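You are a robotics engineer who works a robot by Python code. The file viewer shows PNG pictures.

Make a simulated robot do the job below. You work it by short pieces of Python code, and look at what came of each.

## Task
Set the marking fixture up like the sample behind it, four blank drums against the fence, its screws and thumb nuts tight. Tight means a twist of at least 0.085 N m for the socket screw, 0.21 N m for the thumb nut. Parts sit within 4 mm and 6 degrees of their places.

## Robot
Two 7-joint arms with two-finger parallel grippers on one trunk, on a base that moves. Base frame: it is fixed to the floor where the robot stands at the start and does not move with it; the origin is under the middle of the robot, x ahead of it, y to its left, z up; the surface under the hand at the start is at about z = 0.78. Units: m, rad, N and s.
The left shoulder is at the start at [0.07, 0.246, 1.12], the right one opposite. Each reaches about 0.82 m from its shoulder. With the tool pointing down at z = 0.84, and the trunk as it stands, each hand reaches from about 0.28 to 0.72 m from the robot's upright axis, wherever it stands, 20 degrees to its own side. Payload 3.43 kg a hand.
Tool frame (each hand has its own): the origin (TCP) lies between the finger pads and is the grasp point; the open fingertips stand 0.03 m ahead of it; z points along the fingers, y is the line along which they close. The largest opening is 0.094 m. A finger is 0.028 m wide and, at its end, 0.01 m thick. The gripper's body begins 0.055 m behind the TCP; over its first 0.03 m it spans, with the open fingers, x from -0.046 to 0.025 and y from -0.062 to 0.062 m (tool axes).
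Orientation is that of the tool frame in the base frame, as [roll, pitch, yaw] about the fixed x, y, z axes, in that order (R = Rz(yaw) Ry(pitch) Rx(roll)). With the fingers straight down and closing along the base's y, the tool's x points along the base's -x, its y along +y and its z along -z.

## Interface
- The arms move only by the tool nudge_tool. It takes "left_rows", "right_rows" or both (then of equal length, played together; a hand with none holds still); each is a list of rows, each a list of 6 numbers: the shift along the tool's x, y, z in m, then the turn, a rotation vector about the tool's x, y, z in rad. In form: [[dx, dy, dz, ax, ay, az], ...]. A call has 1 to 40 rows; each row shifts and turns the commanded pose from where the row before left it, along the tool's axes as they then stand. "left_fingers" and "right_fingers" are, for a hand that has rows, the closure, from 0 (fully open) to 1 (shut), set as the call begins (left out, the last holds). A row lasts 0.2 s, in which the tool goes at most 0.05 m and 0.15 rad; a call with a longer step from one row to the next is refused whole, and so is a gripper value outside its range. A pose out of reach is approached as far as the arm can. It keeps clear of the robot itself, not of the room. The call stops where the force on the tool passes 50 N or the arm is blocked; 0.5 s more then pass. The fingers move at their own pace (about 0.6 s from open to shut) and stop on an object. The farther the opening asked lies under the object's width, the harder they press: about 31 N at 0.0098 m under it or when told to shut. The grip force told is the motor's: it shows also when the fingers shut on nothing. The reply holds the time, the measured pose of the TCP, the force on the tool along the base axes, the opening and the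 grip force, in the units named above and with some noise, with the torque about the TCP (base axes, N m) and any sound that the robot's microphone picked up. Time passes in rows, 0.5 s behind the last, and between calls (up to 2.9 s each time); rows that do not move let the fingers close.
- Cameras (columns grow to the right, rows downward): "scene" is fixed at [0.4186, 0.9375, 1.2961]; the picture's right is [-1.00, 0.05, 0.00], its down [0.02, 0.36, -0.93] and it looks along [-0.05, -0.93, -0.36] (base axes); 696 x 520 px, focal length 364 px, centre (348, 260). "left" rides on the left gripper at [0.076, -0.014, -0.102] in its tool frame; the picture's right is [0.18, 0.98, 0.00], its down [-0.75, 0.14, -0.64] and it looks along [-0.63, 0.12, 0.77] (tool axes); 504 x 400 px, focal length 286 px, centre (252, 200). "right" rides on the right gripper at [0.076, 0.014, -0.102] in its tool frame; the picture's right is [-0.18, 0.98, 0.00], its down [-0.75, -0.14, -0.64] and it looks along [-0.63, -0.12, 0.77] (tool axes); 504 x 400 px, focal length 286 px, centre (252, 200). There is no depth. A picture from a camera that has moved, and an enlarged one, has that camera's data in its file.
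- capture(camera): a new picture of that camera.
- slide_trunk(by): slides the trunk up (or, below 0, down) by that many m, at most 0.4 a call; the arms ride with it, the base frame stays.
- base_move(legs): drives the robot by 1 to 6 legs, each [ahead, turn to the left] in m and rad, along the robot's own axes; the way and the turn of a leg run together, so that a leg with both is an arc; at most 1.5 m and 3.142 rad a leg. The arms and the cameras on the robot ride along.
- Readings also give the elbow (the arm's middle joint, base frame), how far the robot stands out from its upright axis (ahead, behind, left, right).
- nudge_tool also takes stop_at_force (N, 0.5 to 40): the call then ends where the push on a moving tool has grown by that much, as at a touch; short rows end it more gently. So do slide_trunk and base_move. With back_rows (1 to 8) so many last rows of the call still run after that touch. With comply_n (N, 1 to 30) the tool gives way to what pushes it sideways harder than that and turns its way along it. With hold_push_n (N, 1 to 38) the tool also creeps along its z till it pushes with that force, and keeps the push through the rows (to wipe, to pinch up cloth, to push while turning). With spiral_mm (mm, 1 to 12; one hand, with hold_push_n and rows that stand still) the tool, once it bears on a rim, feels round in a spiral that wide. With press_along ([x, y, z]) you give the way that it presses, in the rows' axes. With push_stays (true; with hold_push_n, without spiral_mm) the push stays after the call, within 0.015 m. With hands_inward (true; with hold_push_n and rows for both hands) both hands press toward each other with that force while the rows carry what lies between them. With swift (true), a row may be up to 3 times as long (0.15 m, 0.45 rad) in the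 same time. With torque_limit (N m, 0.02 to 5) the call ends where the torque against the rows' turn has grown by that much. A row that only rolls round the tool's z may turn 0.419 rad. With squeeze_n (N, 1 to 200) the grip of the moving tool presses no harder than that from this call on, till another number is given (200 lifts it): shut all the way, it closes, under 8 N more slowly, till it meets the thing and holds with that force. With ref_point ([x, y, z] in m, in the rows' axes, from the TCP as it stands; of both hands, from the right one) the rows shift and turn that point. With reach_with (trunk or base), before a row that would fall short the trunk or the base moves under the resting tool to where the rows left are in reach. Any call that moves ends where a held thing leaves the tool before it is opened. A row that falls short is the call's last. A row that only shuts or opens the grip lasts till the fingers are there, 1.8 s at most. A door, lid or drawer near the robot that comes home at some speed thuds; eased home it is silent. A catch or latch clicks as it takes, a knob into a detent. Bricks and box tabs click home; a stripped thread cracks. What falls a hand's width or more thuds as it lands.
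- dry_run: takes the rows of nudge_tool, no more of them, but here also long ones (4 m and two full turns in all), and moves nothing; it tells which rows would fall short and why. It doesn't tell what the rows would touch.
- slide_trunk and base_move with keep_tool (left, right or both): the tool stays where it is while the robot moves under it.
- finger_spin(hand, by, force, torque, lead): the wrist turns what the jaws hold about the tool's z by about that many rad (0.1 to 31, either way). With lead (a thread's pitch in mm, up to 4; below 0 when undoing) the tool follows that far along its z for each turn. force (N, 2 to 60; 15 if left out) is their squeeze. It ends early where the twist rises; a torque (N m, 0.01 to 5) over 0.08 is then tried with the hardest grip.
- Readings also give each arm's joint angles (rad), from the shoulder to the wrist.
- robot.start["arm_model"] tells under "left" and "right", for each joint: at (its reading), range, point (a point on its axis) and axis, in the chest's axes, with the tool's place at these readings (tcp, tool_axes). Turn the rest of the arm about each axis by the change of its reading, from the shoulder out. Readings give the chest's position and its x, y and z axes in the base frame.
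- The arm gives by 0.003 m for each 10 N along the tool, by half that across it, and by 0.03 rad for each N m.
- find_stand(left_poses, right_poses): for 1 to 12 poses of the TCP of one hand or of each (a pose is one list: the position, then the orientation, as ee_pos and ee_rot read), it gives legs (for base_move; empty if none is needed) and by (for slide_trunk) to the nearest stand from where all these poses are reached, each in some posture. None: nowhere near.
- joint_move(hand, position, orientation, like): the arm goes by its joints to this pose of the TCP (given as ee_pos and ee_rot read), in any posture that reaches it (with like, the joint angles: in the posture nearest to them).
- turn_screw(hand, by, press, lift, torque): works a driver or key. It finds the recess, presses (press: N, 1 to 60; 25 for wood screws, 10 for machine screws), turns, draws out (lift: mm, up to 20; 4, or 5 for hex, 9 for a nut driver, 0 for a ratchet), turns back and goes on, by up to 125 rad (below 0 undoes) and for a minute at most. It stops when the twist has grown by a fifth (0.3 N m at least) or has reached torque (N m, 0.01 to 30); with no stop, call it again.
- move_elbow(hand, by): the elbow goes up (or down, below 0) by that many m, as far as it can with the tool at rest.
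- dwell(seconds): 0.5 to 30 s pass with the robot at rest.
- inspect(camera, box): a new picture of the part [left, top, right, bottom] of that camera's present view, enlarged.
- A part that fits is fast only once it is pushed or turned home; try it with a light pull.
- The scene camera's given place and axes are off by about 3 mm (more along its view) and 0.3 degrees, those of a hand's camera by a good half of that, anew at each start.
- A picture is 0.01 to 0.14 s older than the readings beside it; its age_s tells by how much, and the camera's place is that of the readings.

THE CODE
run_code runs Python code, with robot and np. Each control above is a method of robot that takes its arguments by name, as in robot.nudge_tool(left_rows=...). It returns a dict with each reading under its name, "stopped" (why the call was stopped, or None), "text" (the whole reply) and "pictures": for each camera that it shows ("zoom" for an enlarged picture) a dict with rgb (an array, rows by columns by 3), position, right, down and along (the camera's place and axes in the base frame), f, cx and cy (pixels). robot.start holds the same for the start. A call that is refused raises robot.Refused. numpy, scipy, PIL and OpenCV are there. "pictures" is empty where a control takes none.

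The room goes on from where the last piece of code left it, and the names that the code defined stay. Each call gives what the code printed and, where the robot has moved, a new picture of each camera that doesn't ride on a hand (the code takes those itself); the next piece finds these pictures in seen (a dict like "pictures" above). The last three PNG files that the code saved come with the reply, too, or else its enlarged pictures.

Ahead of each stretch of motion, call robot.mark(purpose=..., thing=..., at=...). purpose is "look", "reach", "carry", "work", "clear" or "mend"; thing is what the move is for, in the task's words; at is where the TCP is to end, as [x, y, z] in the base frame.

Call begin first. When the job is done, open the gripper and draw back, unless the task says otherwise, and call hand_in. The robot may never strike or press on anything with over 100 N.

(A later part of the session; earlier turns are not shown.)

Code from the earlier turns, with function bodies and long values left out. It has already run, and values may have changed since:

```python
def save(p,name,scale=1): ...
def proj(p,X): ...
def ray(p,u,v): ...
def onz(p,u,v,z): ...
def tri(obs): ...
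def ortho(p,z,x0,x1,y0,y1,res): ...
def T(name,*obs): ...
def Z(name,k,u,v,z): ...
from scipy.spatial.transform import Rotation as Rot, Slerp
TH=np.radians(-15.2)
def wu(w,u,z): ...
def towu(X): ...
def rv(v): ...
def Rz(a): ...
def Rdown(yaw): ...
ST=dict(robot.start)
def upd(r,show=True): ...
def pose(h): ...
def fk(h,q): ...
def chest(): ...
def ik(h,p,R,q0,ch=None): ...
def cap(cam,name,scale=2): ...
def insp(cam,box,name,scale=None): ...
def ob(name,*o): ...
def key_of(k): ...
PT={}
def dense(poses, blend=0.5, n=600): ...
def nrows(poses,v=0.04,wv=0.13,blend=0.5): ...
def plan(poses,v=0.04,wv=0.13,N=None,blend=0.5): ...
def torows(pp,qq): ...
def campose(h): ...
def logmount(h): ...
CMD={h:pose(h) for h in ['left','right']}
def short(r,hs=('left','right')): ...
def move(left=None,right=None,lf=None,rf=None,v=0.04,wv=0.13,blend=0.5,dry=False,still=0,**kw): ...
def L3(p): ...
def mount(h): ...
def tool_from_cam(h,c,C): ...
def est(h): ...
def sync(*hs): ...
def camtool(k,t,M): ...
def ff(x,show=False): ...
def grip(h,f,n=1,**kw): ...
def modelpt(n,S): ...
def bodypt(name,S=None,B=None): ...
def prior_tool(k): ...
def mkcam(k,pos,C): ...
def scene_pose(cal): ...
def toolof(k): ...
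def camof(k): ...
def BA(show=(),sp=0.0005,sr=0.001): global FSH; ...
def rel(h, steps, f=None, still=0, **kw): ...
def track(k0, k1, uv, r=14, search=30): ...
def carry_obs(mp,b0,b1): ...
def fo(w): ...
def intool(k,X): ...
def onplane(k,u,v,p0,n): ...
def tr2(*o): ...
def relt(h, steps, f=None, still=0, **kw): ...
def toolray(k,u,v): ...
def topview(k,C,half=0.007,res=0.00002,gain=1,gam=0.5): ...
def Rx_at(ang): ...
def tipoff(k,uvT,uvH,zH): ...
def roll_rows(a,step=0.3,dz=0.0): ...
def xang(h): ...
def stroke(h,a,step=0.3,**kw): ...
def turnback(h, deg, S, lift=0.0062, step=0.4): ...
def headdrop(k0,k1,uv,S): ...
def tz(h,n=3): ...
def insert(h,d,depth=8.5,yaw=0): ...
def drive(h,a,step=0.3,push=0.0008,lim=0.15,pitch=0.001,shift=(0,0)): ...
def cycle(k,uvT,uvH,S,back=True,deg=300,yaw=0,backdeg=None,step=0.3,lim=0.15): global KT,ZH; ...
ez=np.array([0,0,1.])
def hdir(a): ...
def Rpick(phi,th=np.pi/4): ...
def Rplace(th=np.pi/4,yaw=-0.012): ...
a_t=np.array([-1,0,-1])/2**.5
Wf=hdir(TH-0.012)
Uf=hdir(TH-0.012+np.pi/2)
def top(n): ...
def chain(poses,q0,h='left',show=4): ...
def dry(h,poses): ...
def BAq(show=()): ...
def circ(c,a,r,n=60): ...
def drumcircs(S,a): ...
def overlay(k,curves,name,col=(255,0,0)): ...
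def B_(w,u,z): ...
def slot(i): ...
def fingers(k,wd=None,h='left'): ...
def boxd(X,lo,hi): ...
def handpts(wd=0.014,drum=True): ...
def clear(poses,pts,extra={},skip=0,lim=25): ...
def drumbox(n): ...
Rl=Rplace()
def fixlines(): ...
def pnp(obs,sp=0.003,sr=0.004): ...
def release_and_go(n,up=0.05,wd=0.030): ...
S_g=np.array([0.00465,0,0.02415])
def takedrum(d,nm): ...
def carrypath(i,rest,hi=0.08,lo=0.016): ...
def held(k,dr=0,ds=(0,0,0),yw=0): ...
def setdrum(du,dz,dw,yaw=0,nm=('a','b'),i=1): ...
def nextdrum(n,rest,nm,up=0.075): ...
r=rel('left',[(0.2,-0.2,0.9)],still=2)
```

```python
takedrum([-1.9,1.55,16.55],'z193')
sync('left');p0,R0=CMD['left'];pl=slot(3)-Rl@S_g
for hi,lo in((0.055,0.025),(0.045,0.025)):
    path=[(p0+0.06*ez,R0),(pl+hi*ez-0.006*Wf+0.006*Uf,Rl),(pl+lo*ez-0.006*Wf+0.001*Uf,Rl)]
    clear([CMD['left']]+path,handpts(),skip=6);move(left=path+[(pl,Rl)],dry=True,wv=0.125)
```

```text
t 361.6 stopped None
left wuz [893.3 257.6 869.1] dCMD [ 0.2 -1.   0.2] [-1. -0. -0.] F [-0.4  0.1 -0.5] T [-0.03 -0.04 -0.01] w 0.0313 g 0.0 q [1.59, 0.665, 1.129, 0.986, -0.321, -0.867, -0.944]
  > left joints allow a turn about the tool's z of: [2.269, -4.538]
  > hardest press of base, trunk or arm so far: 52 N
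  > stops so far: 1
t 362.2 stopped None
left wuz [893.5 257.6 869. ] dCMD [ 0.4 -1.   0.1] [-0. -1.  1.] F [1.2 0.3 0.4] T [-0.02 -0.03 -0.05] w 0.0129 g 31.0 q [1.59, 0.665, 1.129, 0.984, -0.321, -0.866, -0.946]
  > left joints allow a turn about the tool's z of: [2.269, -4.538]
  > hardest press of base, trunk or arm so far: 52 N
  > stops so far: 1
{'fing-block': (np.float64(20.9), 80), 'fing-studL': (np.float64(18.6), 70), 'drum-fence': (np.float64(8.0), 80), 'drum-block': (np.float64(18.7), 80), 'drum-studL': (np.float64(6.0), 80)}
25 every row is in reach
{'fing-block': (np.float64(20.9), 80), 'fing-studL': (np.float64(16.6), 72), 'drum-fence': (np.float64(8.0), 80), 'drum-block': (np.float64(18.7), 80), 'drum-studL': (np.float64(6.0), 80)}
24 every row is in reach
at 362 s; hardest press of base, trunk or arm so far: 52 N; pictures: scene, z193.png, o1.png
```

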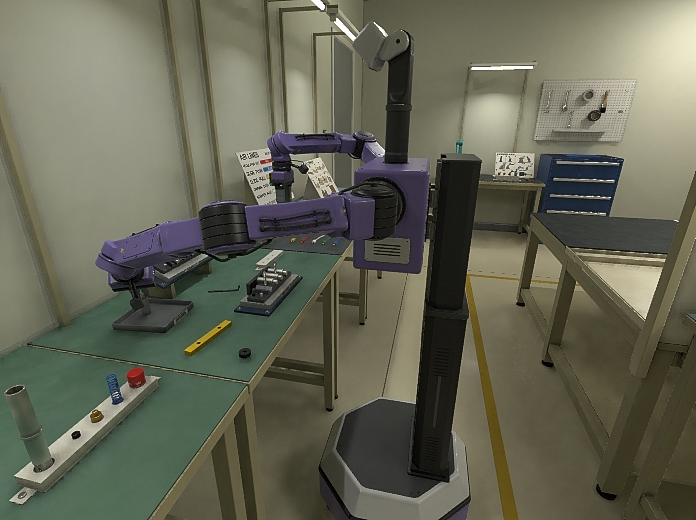

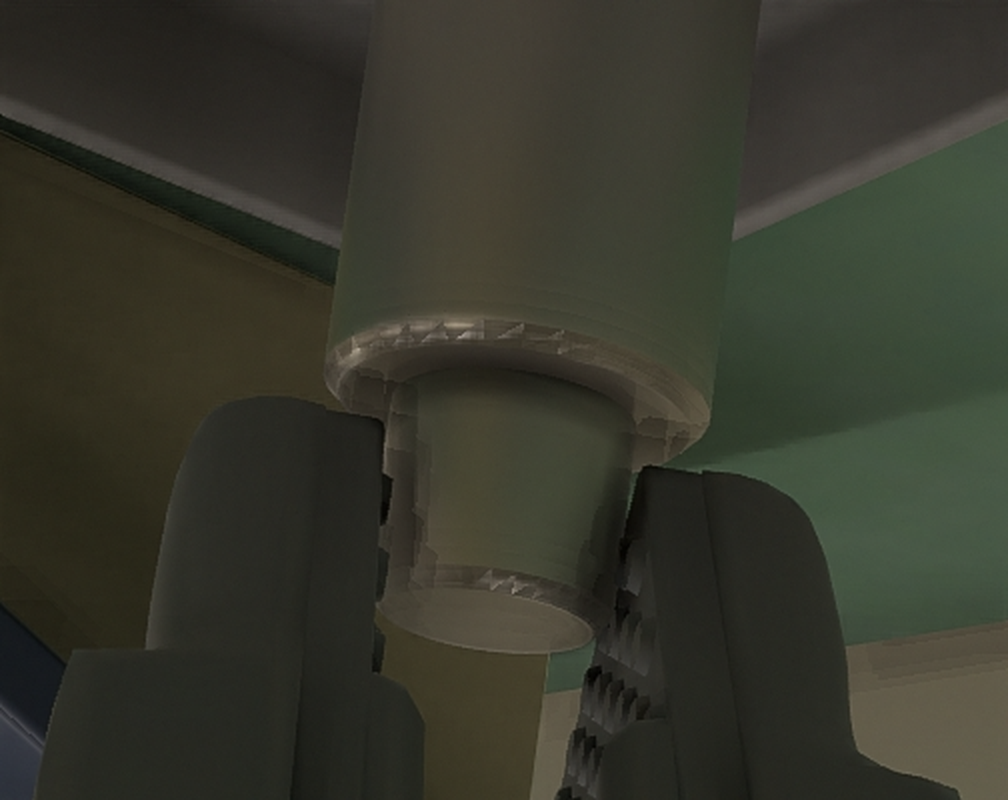

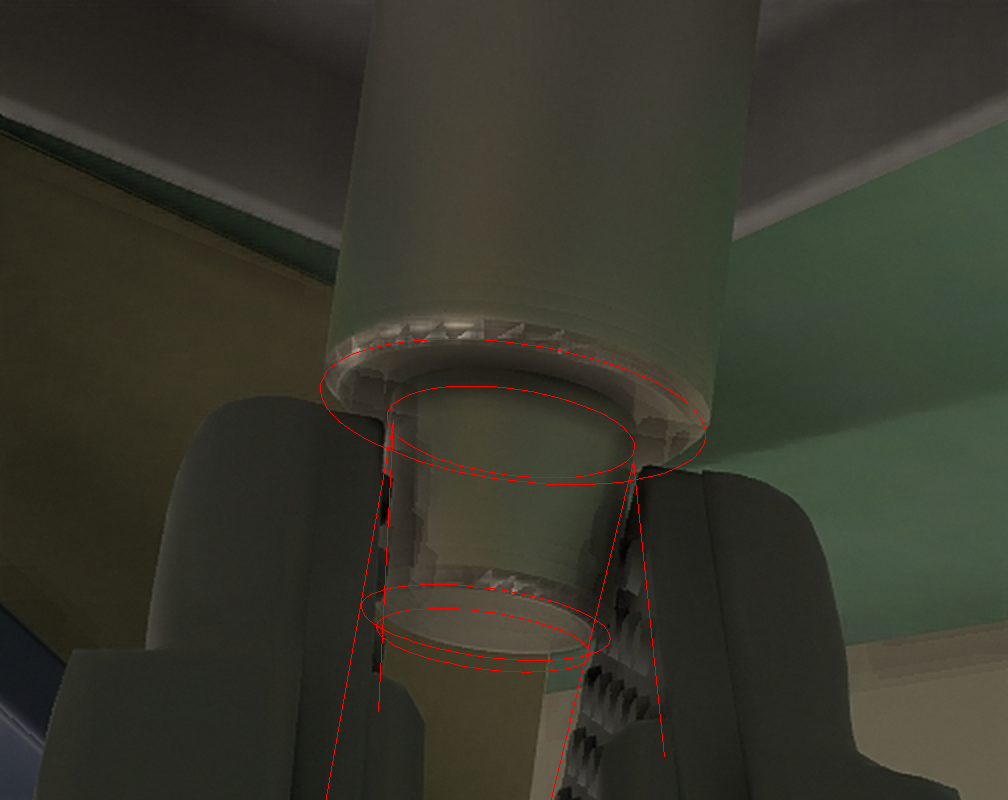

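```python
path=[(p0+0.06*ez,R0),(pl+0.055*ez-0.007*Wf+0.006*Uf,Rl),(pl+0.03*ez-0.007*Wf+0.0015*Uf,Rl)]
robot.mark(purpose='carry',thing='blank drum',at=L3(pl))
r=move(left=path,wv=0.115)
cap('left','l10');insp('left',[170,0,340,135],'z194');insp('scene',[235,255,295,300],'z195')
S,a=held('z194',0.06,-a_t*1.6+[0,0.3,0],0.0);print(towu(S)*1e3,towu(a),towu(slot(3))*1e3)
for k,n in(('z195','o1'),('z194','o2'),('l10','o3')): overlay(k,drumcircs(S,a)+fixlines(),n)
```

```text
t 367.5 stopped None
left wuz [571.1 105.9 901.3] dCMD [12.5  8.6 25.9] [-59.  33.  58.] F [-0.1 -0.7 -2.2] T [-0.    0.08 -0.01] w 0.0133 g 31.0 q [2.321, 0.225, 0.778, 2.508, -1.888, -1.335, -0.246]
  > left hand out of reach, approached as far as the arm can: row 23 (row 23: joint 4 at its end (1 is at the shoulder); short by 0.004 m and 0.017 rad)
  > left joints allow a turn about the tool's z of: [2.967, -3.491]
  > hardest press of base, trunk or arm so far: 52 N
  > stops so far: 1
[592.1113 106.4748 886.9529] [-0.9947 -0.0415  0.0937] [585.9014  95.476  831.6   ]
at 367 s; hardest press of base, trunk or arm so far: 52 N; pictures: scene, o1.png, o2.png, o3.png
```

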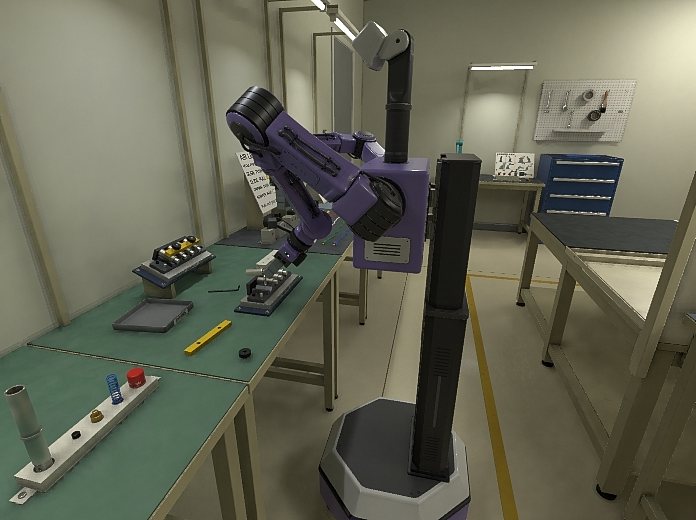

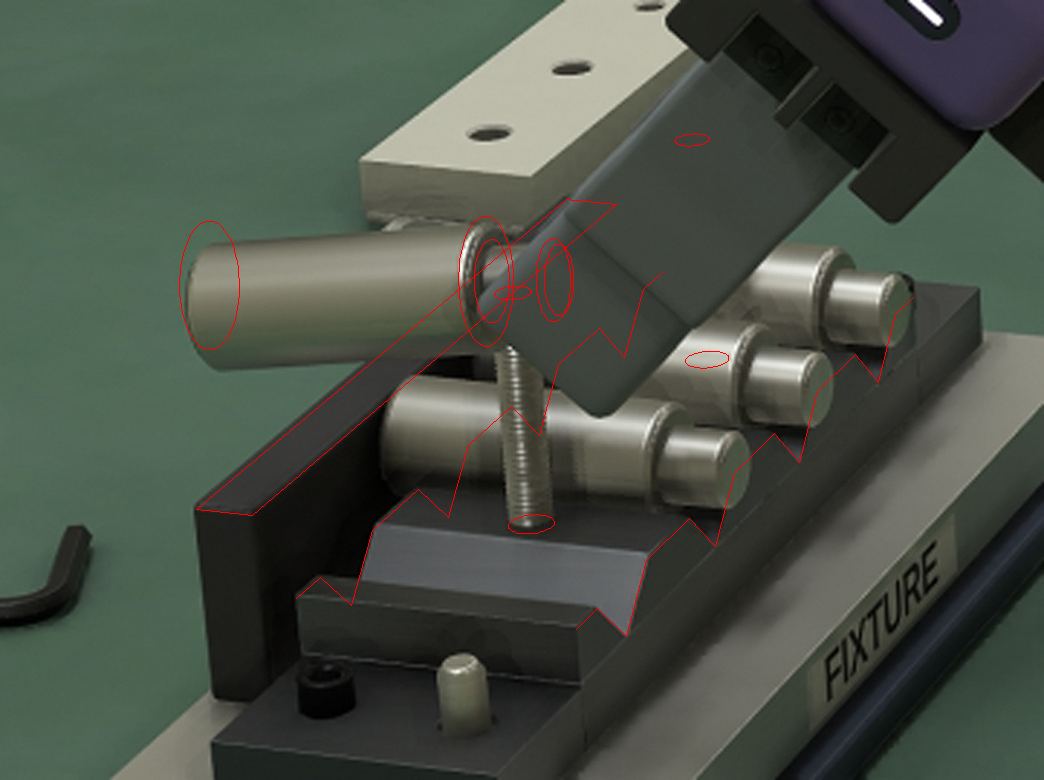

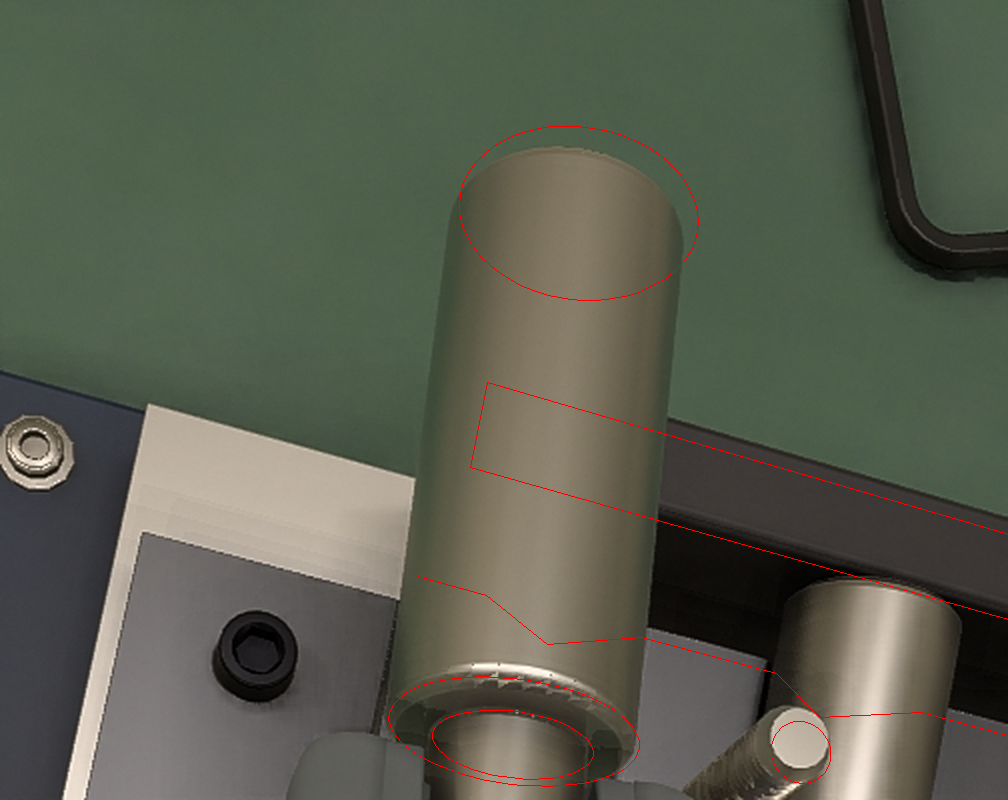

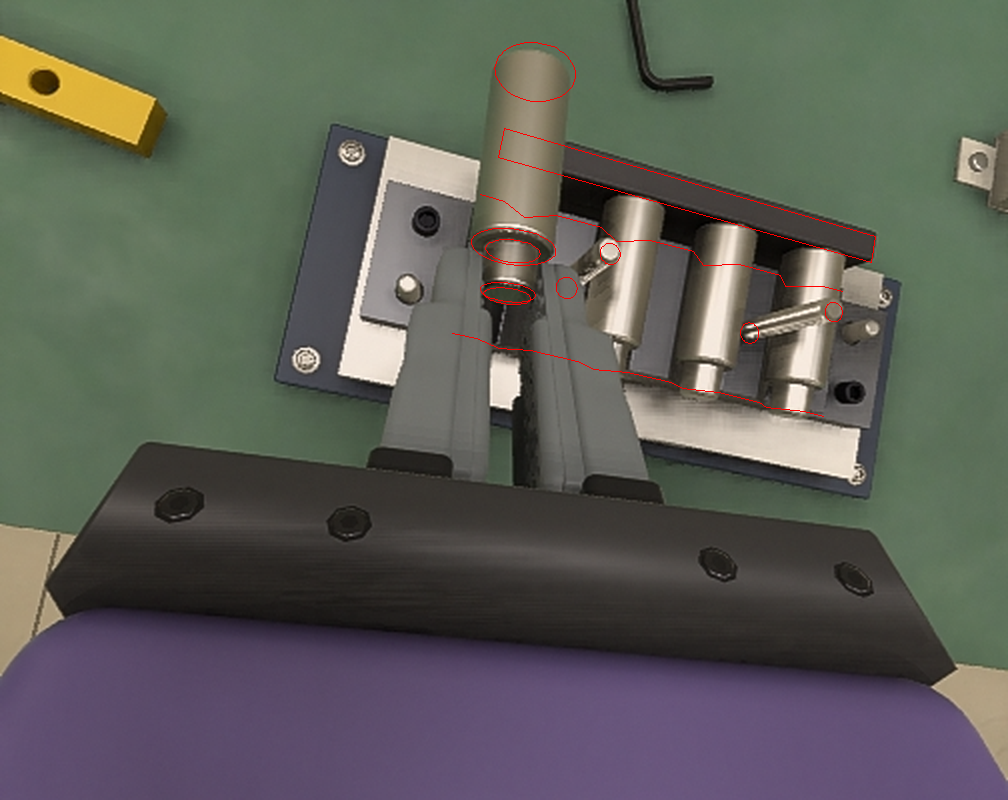

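```python
sync('left');p0,R0=CMD['left']
tgt=pl+0.026*ez-0.008*Wf+0.002*Uf
mid=(p0+tgt)/2+(tgt-p0)*np.array([0.25,0.25,0]);Rm=Rot.from_matrix([R0,Rl,Rl]).mean().as_matrix()
print(towu(p0)*1e3,towu(mid)*1e3,towu(tgt)*1e3)
move(left=[(mid,Rm),(tgt,Rl)],v=0.012,dry=True)
move(left=[(mid,Rm),(tgt,Rl),(pl-0.004*Wf,Rl)],v=0.012,dry=True)
```

```text
[571.0027 106.6194 901.1239] [560.9228 100.017  886.2562] [557.5628  97.8162 871.3886]
5 every row is in reach
8 every row is in reach
at 367 s; hardest press of base, trunk or arm so far: 52 N; pictures: scene
```

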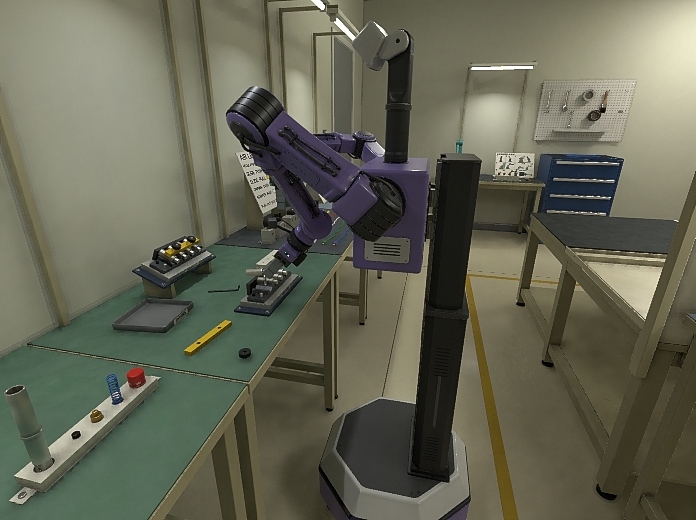

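```python
r=move(left=[(mid,Rm),(tgt,Rl)],v=0.012)
insp('left',[170,0,340,135],'z196');insp('scene',[235,262,295,307],'z197')
S,a=held('z196',0.15,-a_t*1.6+[0,0.3,0],-0.008);print(towu(S)*1e3,towu(a),towu(slot(3))*1e3)
for k,n in(('z197','o1'),('z196','o2')): overlay(k,drumcircs(S,a)+fixlines(),n)
```

```text
t 369.0 stopped None
left wuz [557.8  96.8 871.3] dCMD [ 0.3 -1.  -0.1] [ 2. -3. -2.] F [-0.4  0.1 -1. ] T [-0.01  0.12 -0.02] w 0.0133 g 31.1 q [2.234, 0.07, 0.756, 2.484, -1.934, -1.438, -0.124]
  > left joints allow a turn about the tool's z of: [2.094, -4.538]
  > hardest press of base, trunk or arm so far: 52 N
  > stops so far: 1
[579.5593  97.0899 858.7166] [-0.9891  0.0049  0.147 ] [585.9014  95.476  831.6   ]
at 369 s; hardest press of base, trunk or arm so far: 52 N; pictures: scene, z197.png, o1.png, o2.png
```

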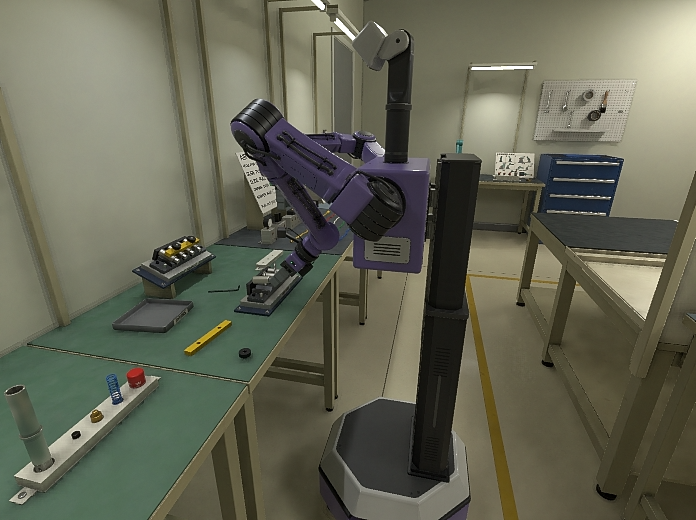

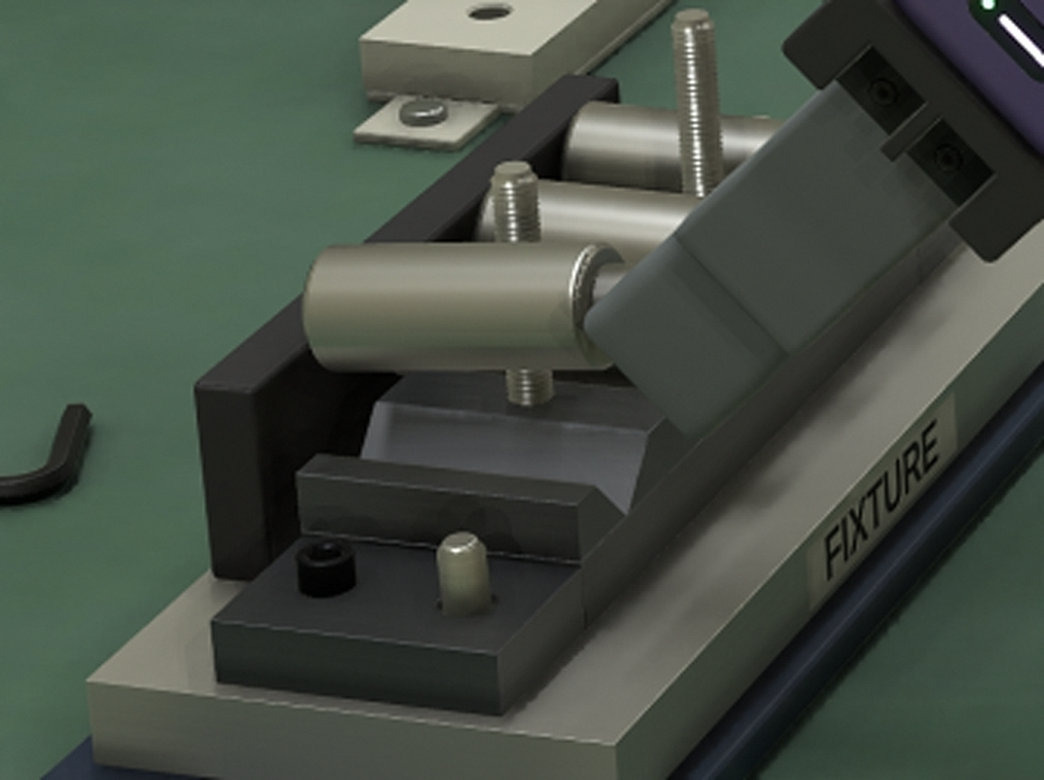

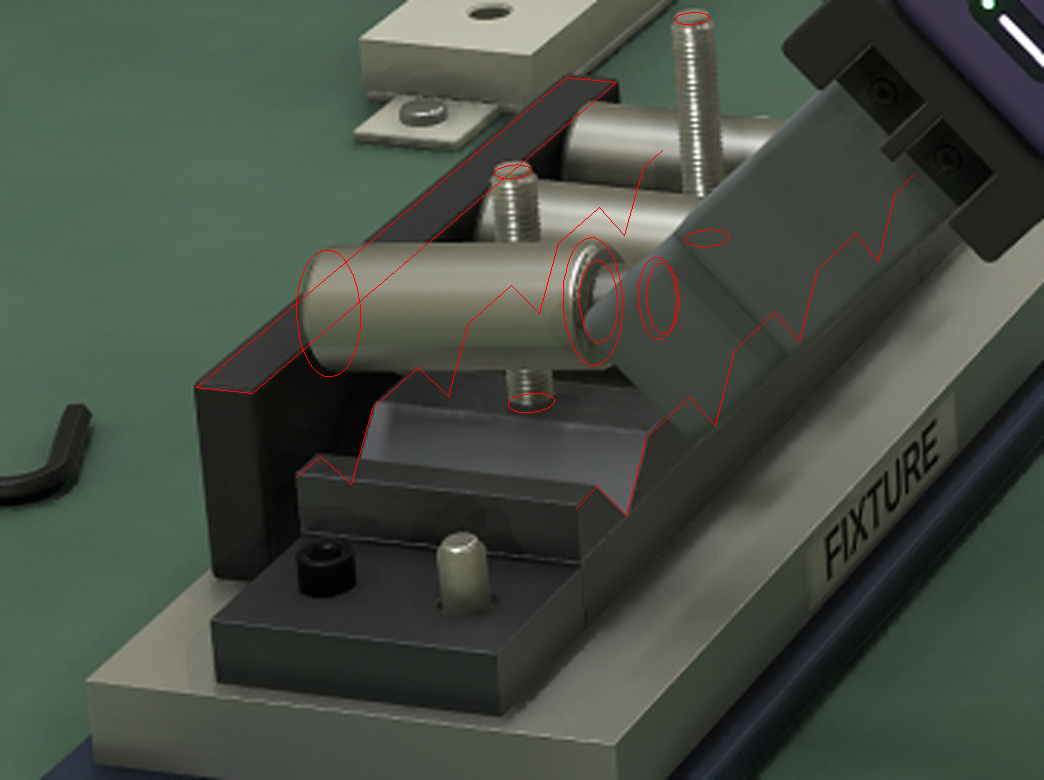

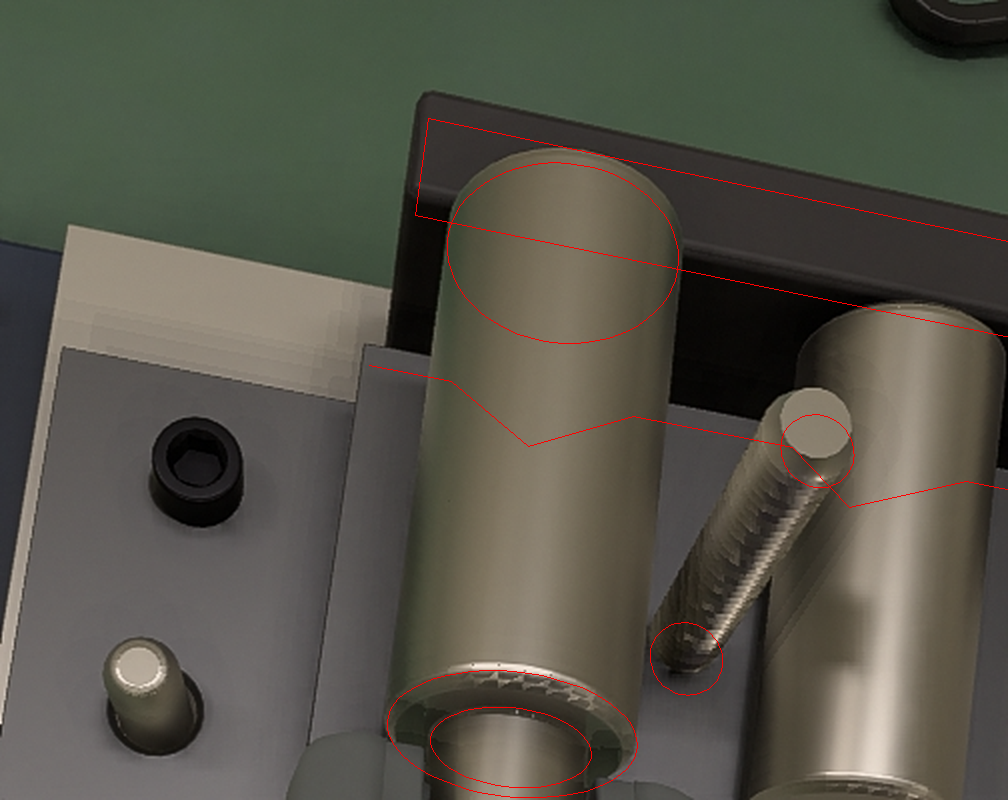

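```python
setdrum(-1.2,-25.5,7.0,-5,('z198','z199'),3)
```

```text
t 371.2 stopped None
left wuz [563.9  96.6 845.9] dCMD [-2.4  0.1 -0.3] [ 0.  1. -1.] F [-2.5  0.9 -1.5] T [0.   0.03 0.06] w 0.0133 g 30.9 q [2.152, 0.038, 0.703, 2.426, -2.005, -1.445, -0.098]
  > left joints allow a turn about the tool's z of: [1.571, -4.538]
  > hardest press of base, trunk or arm so far: 52 N
  > stops so far: 1
mean F [-2.4224  0.9066 -0.7   ]
at 371 s; hardest press of base, trunk or arm so far: 52 N; pictures: scene, z198.png, z199.png, o1.png
```

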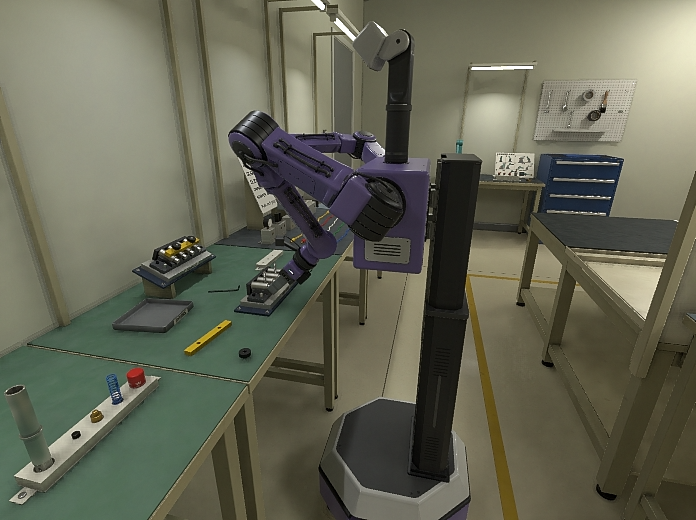

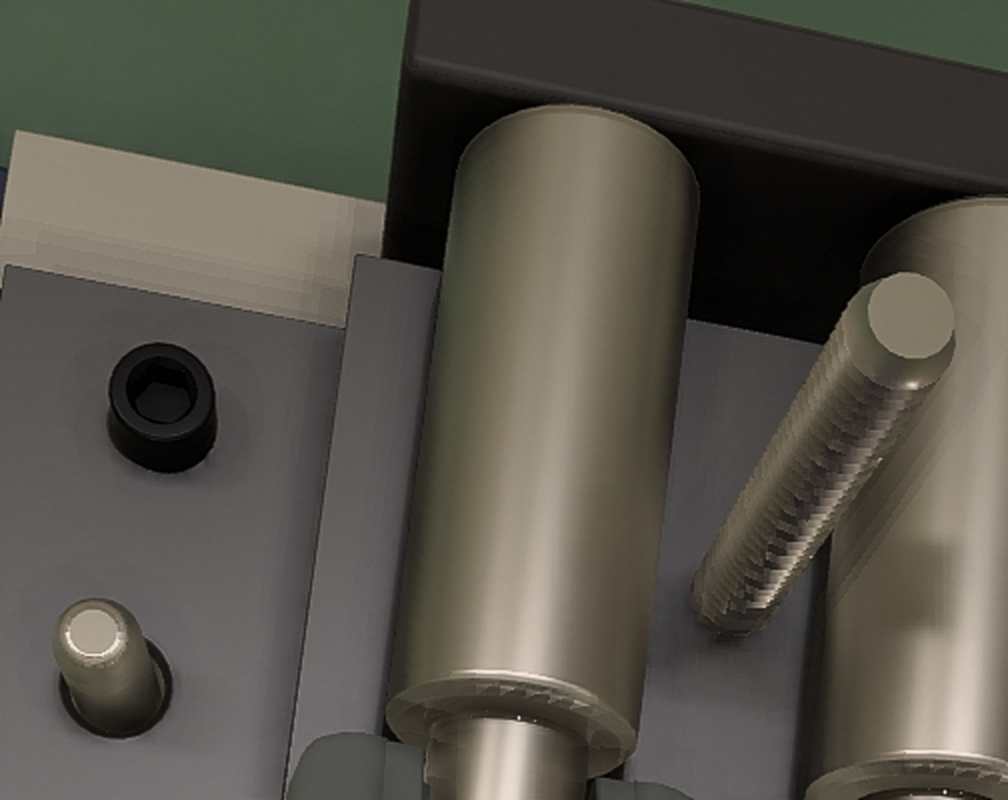

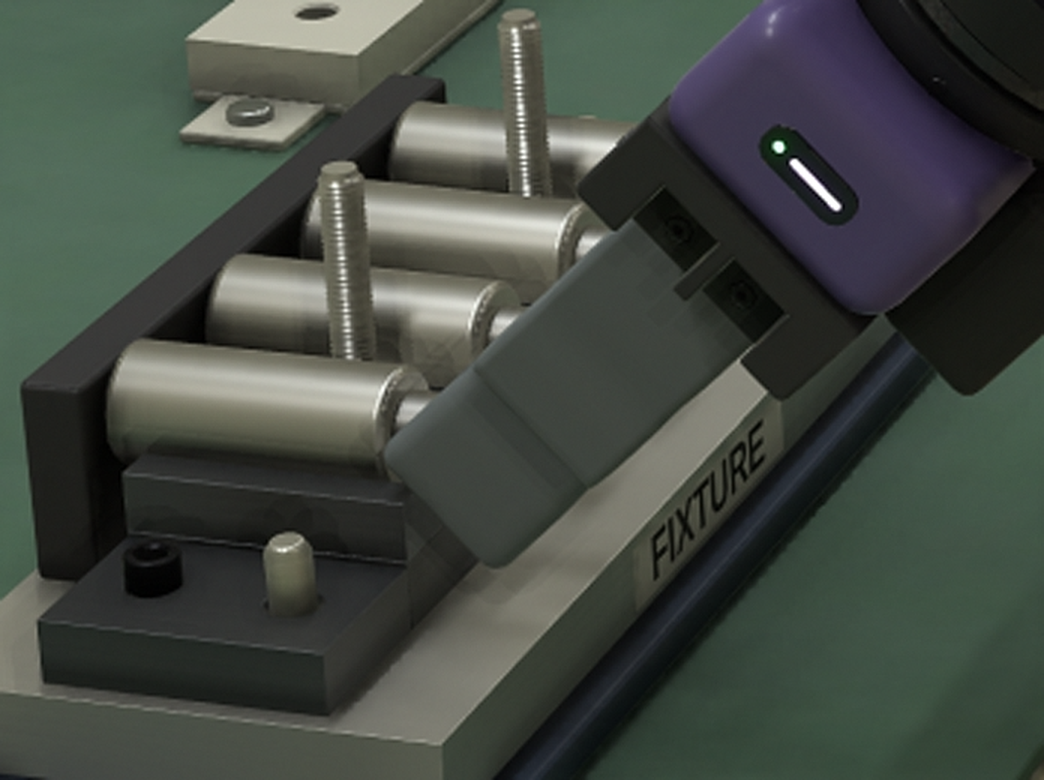

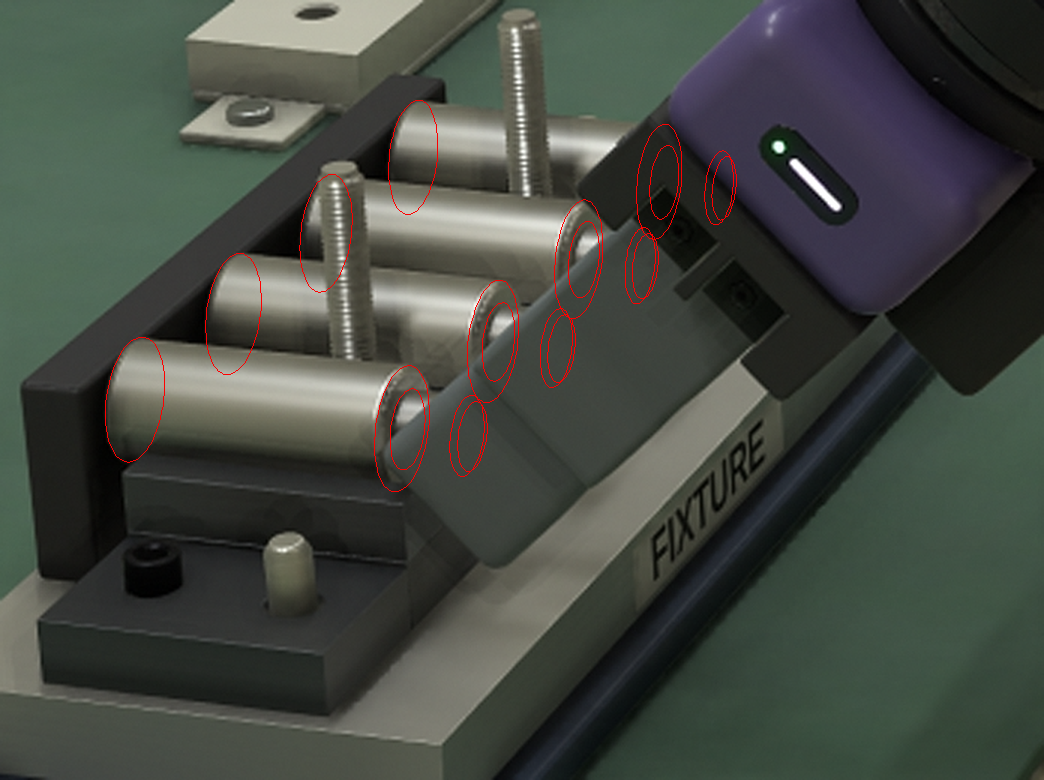

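```python
bc=sum(PT[n] for n in('barc1','barc2','barc3','barc4'))/4
bd=(PT['barc3']+PT['barc4']-PT['barc1']-PT['barc2']);byaw=np.arctan2(bd[1],bd[0]);print(towu(bc)*1e3,byaw-TH-np.pi/2)
Rb=Rdown(byaw-np.pi);print(towu(Rb[:,0]))
gb=np.r_[bc[:2],0.8118]
sync('left');p0,R0=CMD['left']
OB4={'drums':((585,-30,820),(650,107,843))}
tp=[(p0+0.013*ez-0.004*Wf,R0),(p0+0.045*ez+0.015*Uf,R0),(gb+0.07*ez-0.02*Uf,Rb),(gb+0.025*ez,Rb)]
clear([CMD['left']]+tp,handpts(0.04,False),OB4,skip=4)
Rb2=Rdown(TH-0.012-np.pi/2);gp=B_(0,0,875.8)
dry('left',tp+[(gb,Rb),(gb+0.1*ez,Rb),(gp+0.045*ez,Rb2),(gp,Rb2)])
q=chain([CMD['left']]+tp,ST['left_joint angles'])
q=chain([(gb,Rb),(gb+0.1*ez,Rb),(gp+0.045*ez,Rb2),(gp,Rb2)],q)
insp('scene',[175,310,265,378],'z200')
```

```text
[661.3189 314.9344 790.979 ] -0.1482402589357592
[0.1477 0.989  0.    ]
{'fing-block': (np.float64(17.6), 4), 'fing-studL': (np.float64(17.8), 8), 'fing-drums': (np.float64(4.2), 4)}
left hand would fall short: row 2 (row 2: joint 4 at its end (1 is at the shoulder); short by 0.007 m and 0.0 rad; another posture of the arm reaches the last pose; with reach_with the robot looks for a place from which the rows are in reach)
18 rows; max err 0.0058 max dq 0.1
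[[ 2.15  0.04  0.7   2.43 -2.01 -1.44 -0.1 ]
 [ 2.33  0.3   0.7   2.5  -1.86 -1.28 -0.26]
 [ 2.37  0.54  0.61  2.37 -1.59 -1.13 -0.4 ]
 [ 2.36  0.73  0.54  2.16 -1.2  -1.12 -0.56]
 [ 2.24  0.85  0.51  1.92 -0.98 -1.13 -0.66]]
[ 2.21  0.85  0.5   1.91 -1.01 -1.1  -0.67]
13 rows; max err 0.0 max dq 0.11
[[ 2.14  0.83  0.5   1.88 -1.06 -1.04 -0.68]
 [ 2.39  0.8   0.55  1.98 -0.83 -1.25 -0.56]
 [ 2.31  0.39  0.76  1.97 -0.7  -1.12 -0.21]
 [ 2.19  0.11  0.81  1.84 -0.71 -1.01 -0.05]]
[ 2.19  0.11  0.81  1.84 -0.71 -1.01 -0.05]
at 371 s; hardest press of base, trunk or arm so far: 52 N; pictures: scene, z200.png
```

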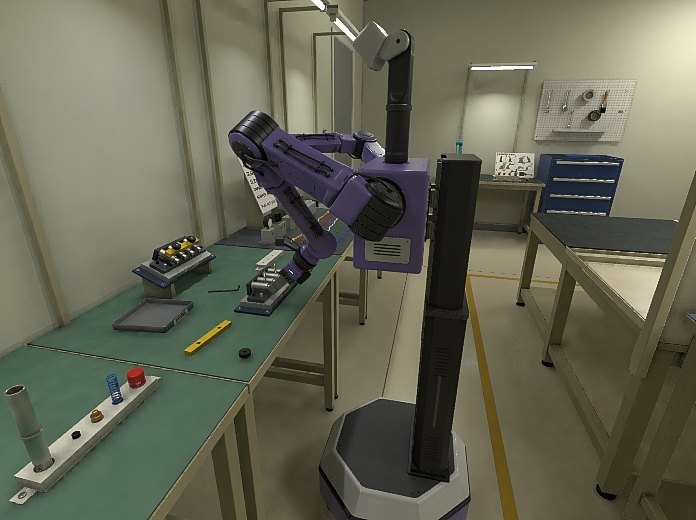

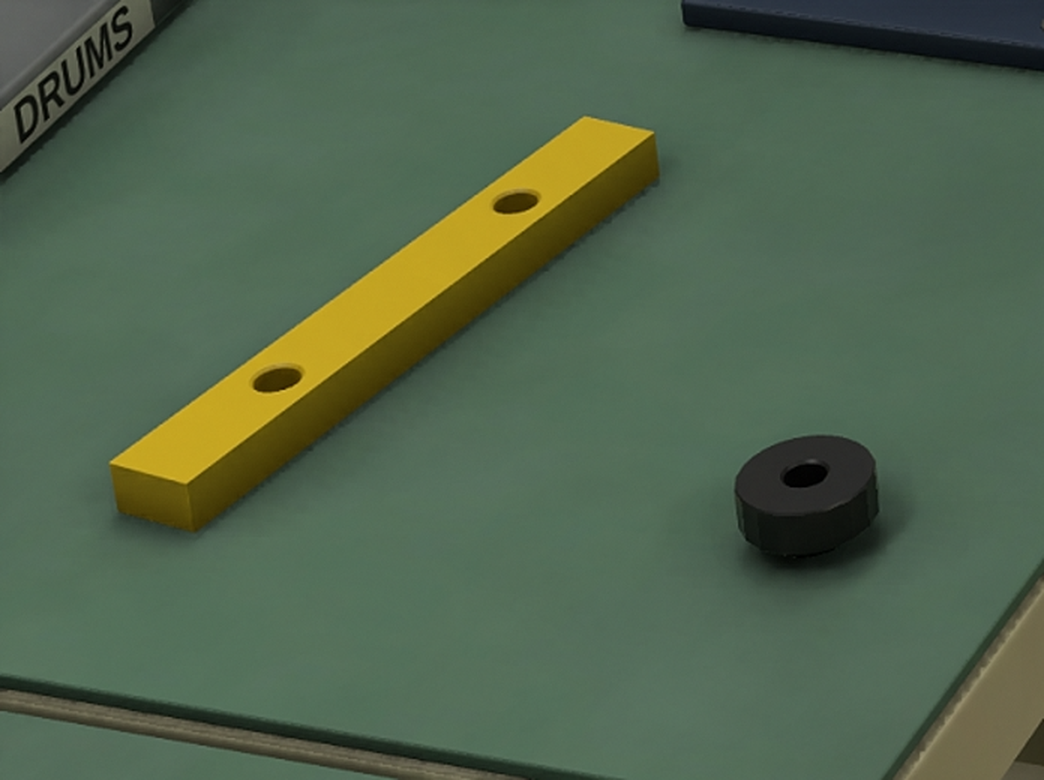

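```python
Rq=rv(Uf*0.22)@R0
tp=[(p0+0.013*ez-0.004*Wf,R0),(p0+0.052*ez+0.015*Uf+0.004*Wf,Rq),(gb+0.07*ez-0.02*Uf,Rb),(gb+0.025*ez,Rb)]
clear([CMD['left']]+tp,handpts(0.03,False),OB4,skip=4)
pp=np.array([p0]+[p for p,R in tp]);qq=Rot.from_matrix(np.array([R0]+[R for p,R in tp]))
t=robot.dry_run(left_rows=torows(pp,qq))['text'];print(t)
if 'every row' in t:
    robot.mark(purpose='clear',thing='blank drum',at=L3(tp[0][0]))
    r=rel('left',[(0,0,0),(0,0,0),(-2,0,4),(-2,0,9)],f=fo(0.026))
    robot.mark(purpose='reach',thing='clamp bar',at=L3(gb))
    r=move(left=tp[1:],lf=fo(0.036))
    cap('left','l11');insp('left',[170,20,370,179],'z201');insp('scene',[175,300,250,356],'z202')
```

```text
{'fing-block': (np.float64(17.0), 4), 'fing-studL': (np.float64(17.4), 10), 'fing-drums': (np.float64(3.9), 4)}
every row is in reach
t 372.8 stopped None
left wuz [562.9  95.5 858.5] dCMD [ 3.3 -1.8 -0.1] [-2. -1. -1.] F [-0.5  0.2  1.4] T [ 0.01  0.   -0.02] w 0.0262 g 0.1 q [2.196, 0.056, 0.728, 2.456, -1.974, -1.435, -0.117]
  > left joints allow a turn about the tool's z of: [1.745, -4.538]
  > hardest press of base, trunk or arm so far: 52 N
  > stops so far: 1
t 376.7 stopped None
left wuz [660.7 315.  836.8] dCMD [-0.6  0.   0. ] [ 1. -1. -1.] F [-0.6  0.3  0.1] T [0.01 0.02 0.02] w 0.0362 g 0.0 q [2.262, 0.789, 0.424, 1.911, -0.965, -1.031, -0.717]
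  > left joints allow a turn about the tool's z of: [2.443, -5.236]
  > hardest press of base, trunk or arm so far: 52 N
  > stops so far: 1
at 377 s; hardest press of base, trunk or arm so far: 52 N; pictures: scene, l11.png, z201.png, z202.png
```

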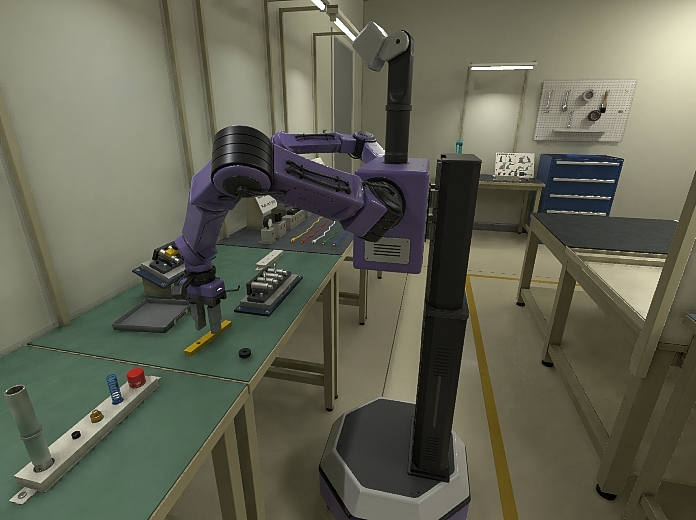

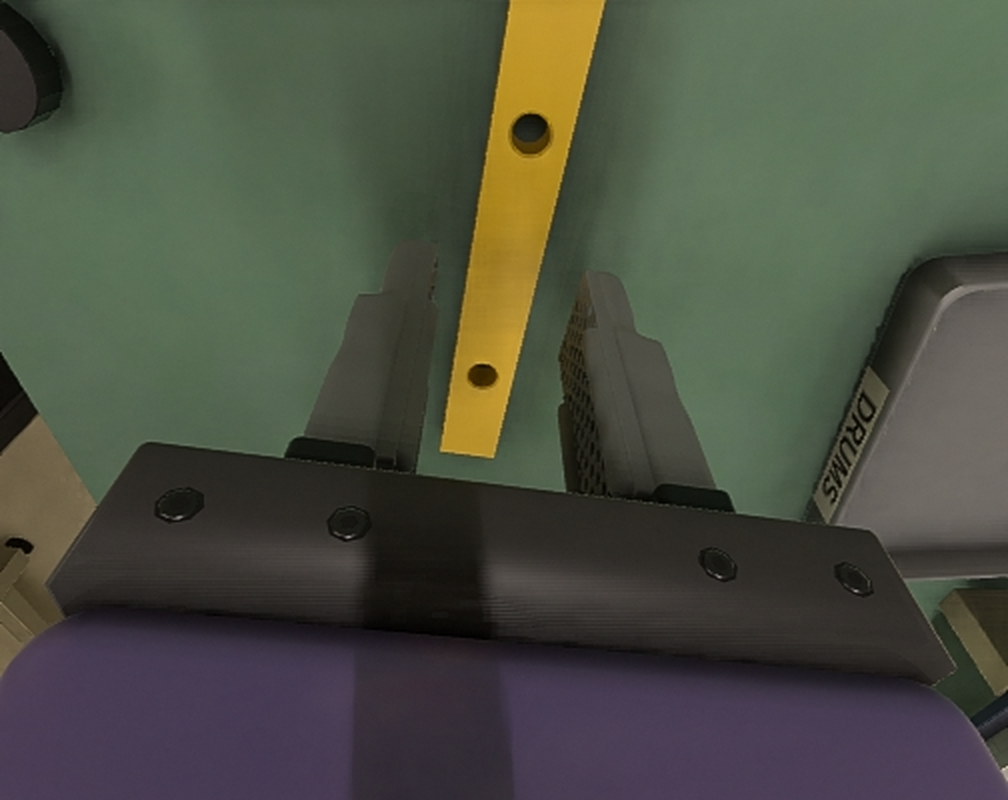

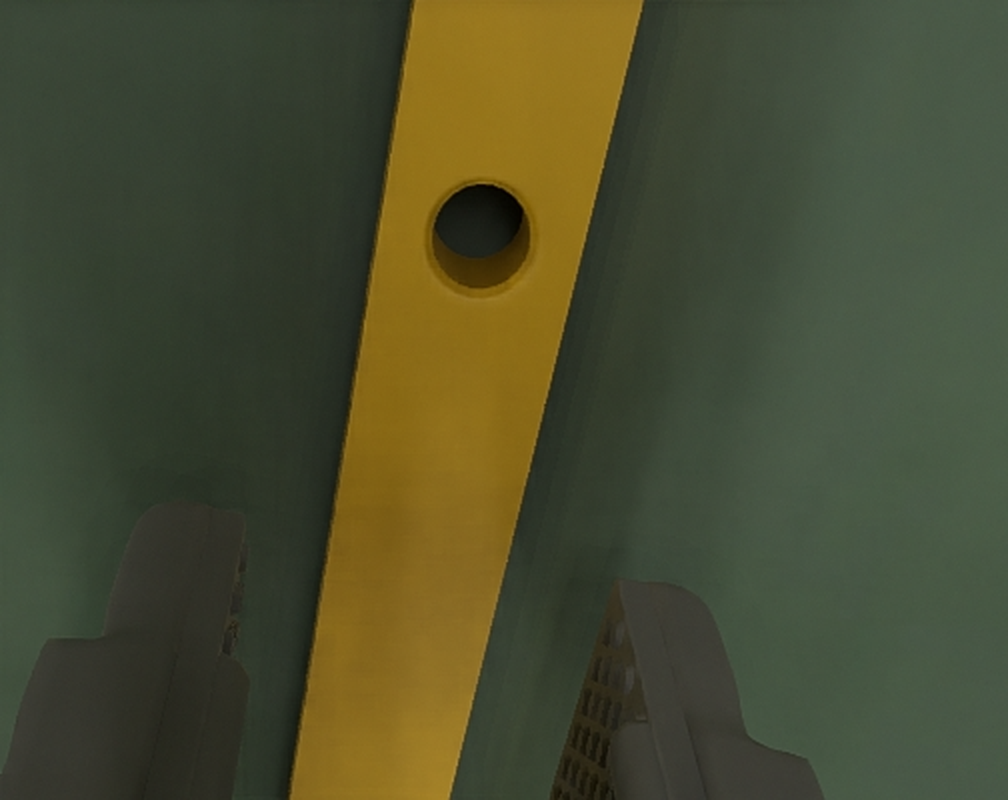

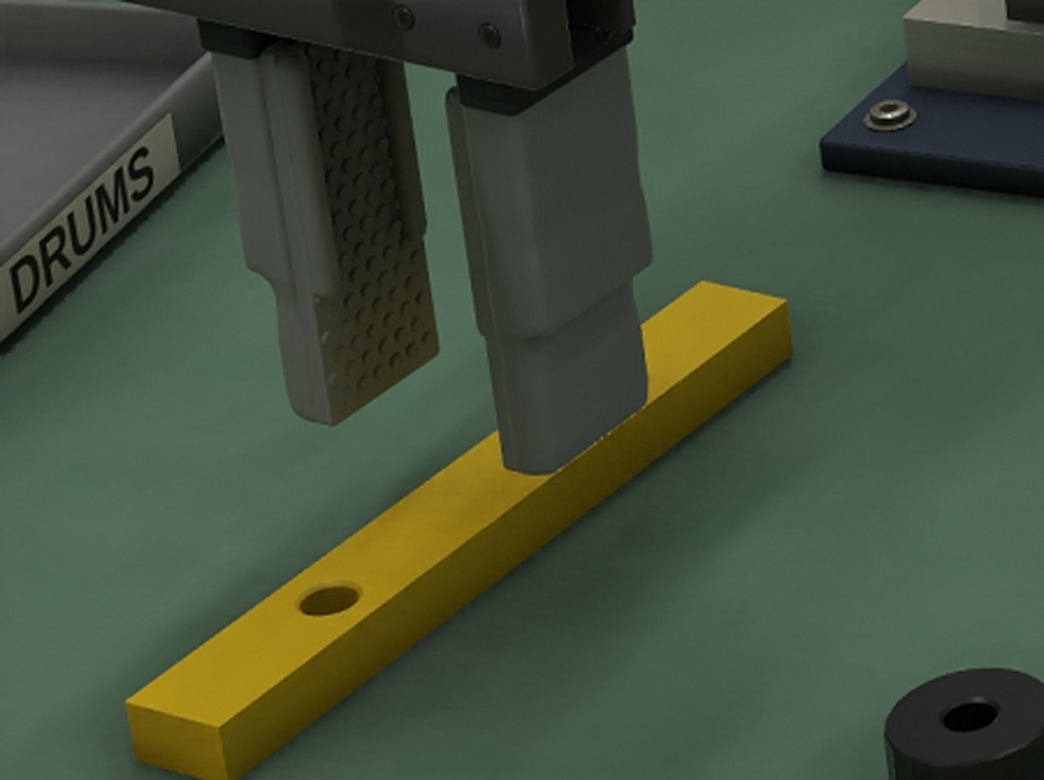

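```python
insp('left',[205,165,285,229],'z203');insp('scene',[240,262,305,311],'z204')
Xn=onz(camof('z201'),481.5,237,0.7908);Xf=onz(camof('l11'),482.3,375.5,0.7908)
print(intool('z201',Xn),intool('z201',Xf),np.linalg.norm(Xn-Xf),towu(Xn)*1e3,towu(Xf)*1e3)
print([intool('z201',onz(camof('z201'),u,v,0.7908)) for u,v in((432,232),(531,243),(426,231),(537,244),(380,225),(588,250))])
```

```text
[39.16 -0.02 45.57] [-36.22   0.03  45.49] 0.07537891407418384 [666.4934 354.1382 790.8   ] [655.3061 279.5941 790.8   ]
[array([38.73, -4.82, 45.57]), array([39.5 ,  4.83, 45.57]), array([38.71, -5.41, 45.57]), array([39.51,  5.43, 45.57]), array([38.44, -9.87, 45.57]), array([39.88, 10.45, 45.56])]
at 377 s; hardest press of base, trunk or arm so far: 52 N; pictures: z203.png, z204.png
```

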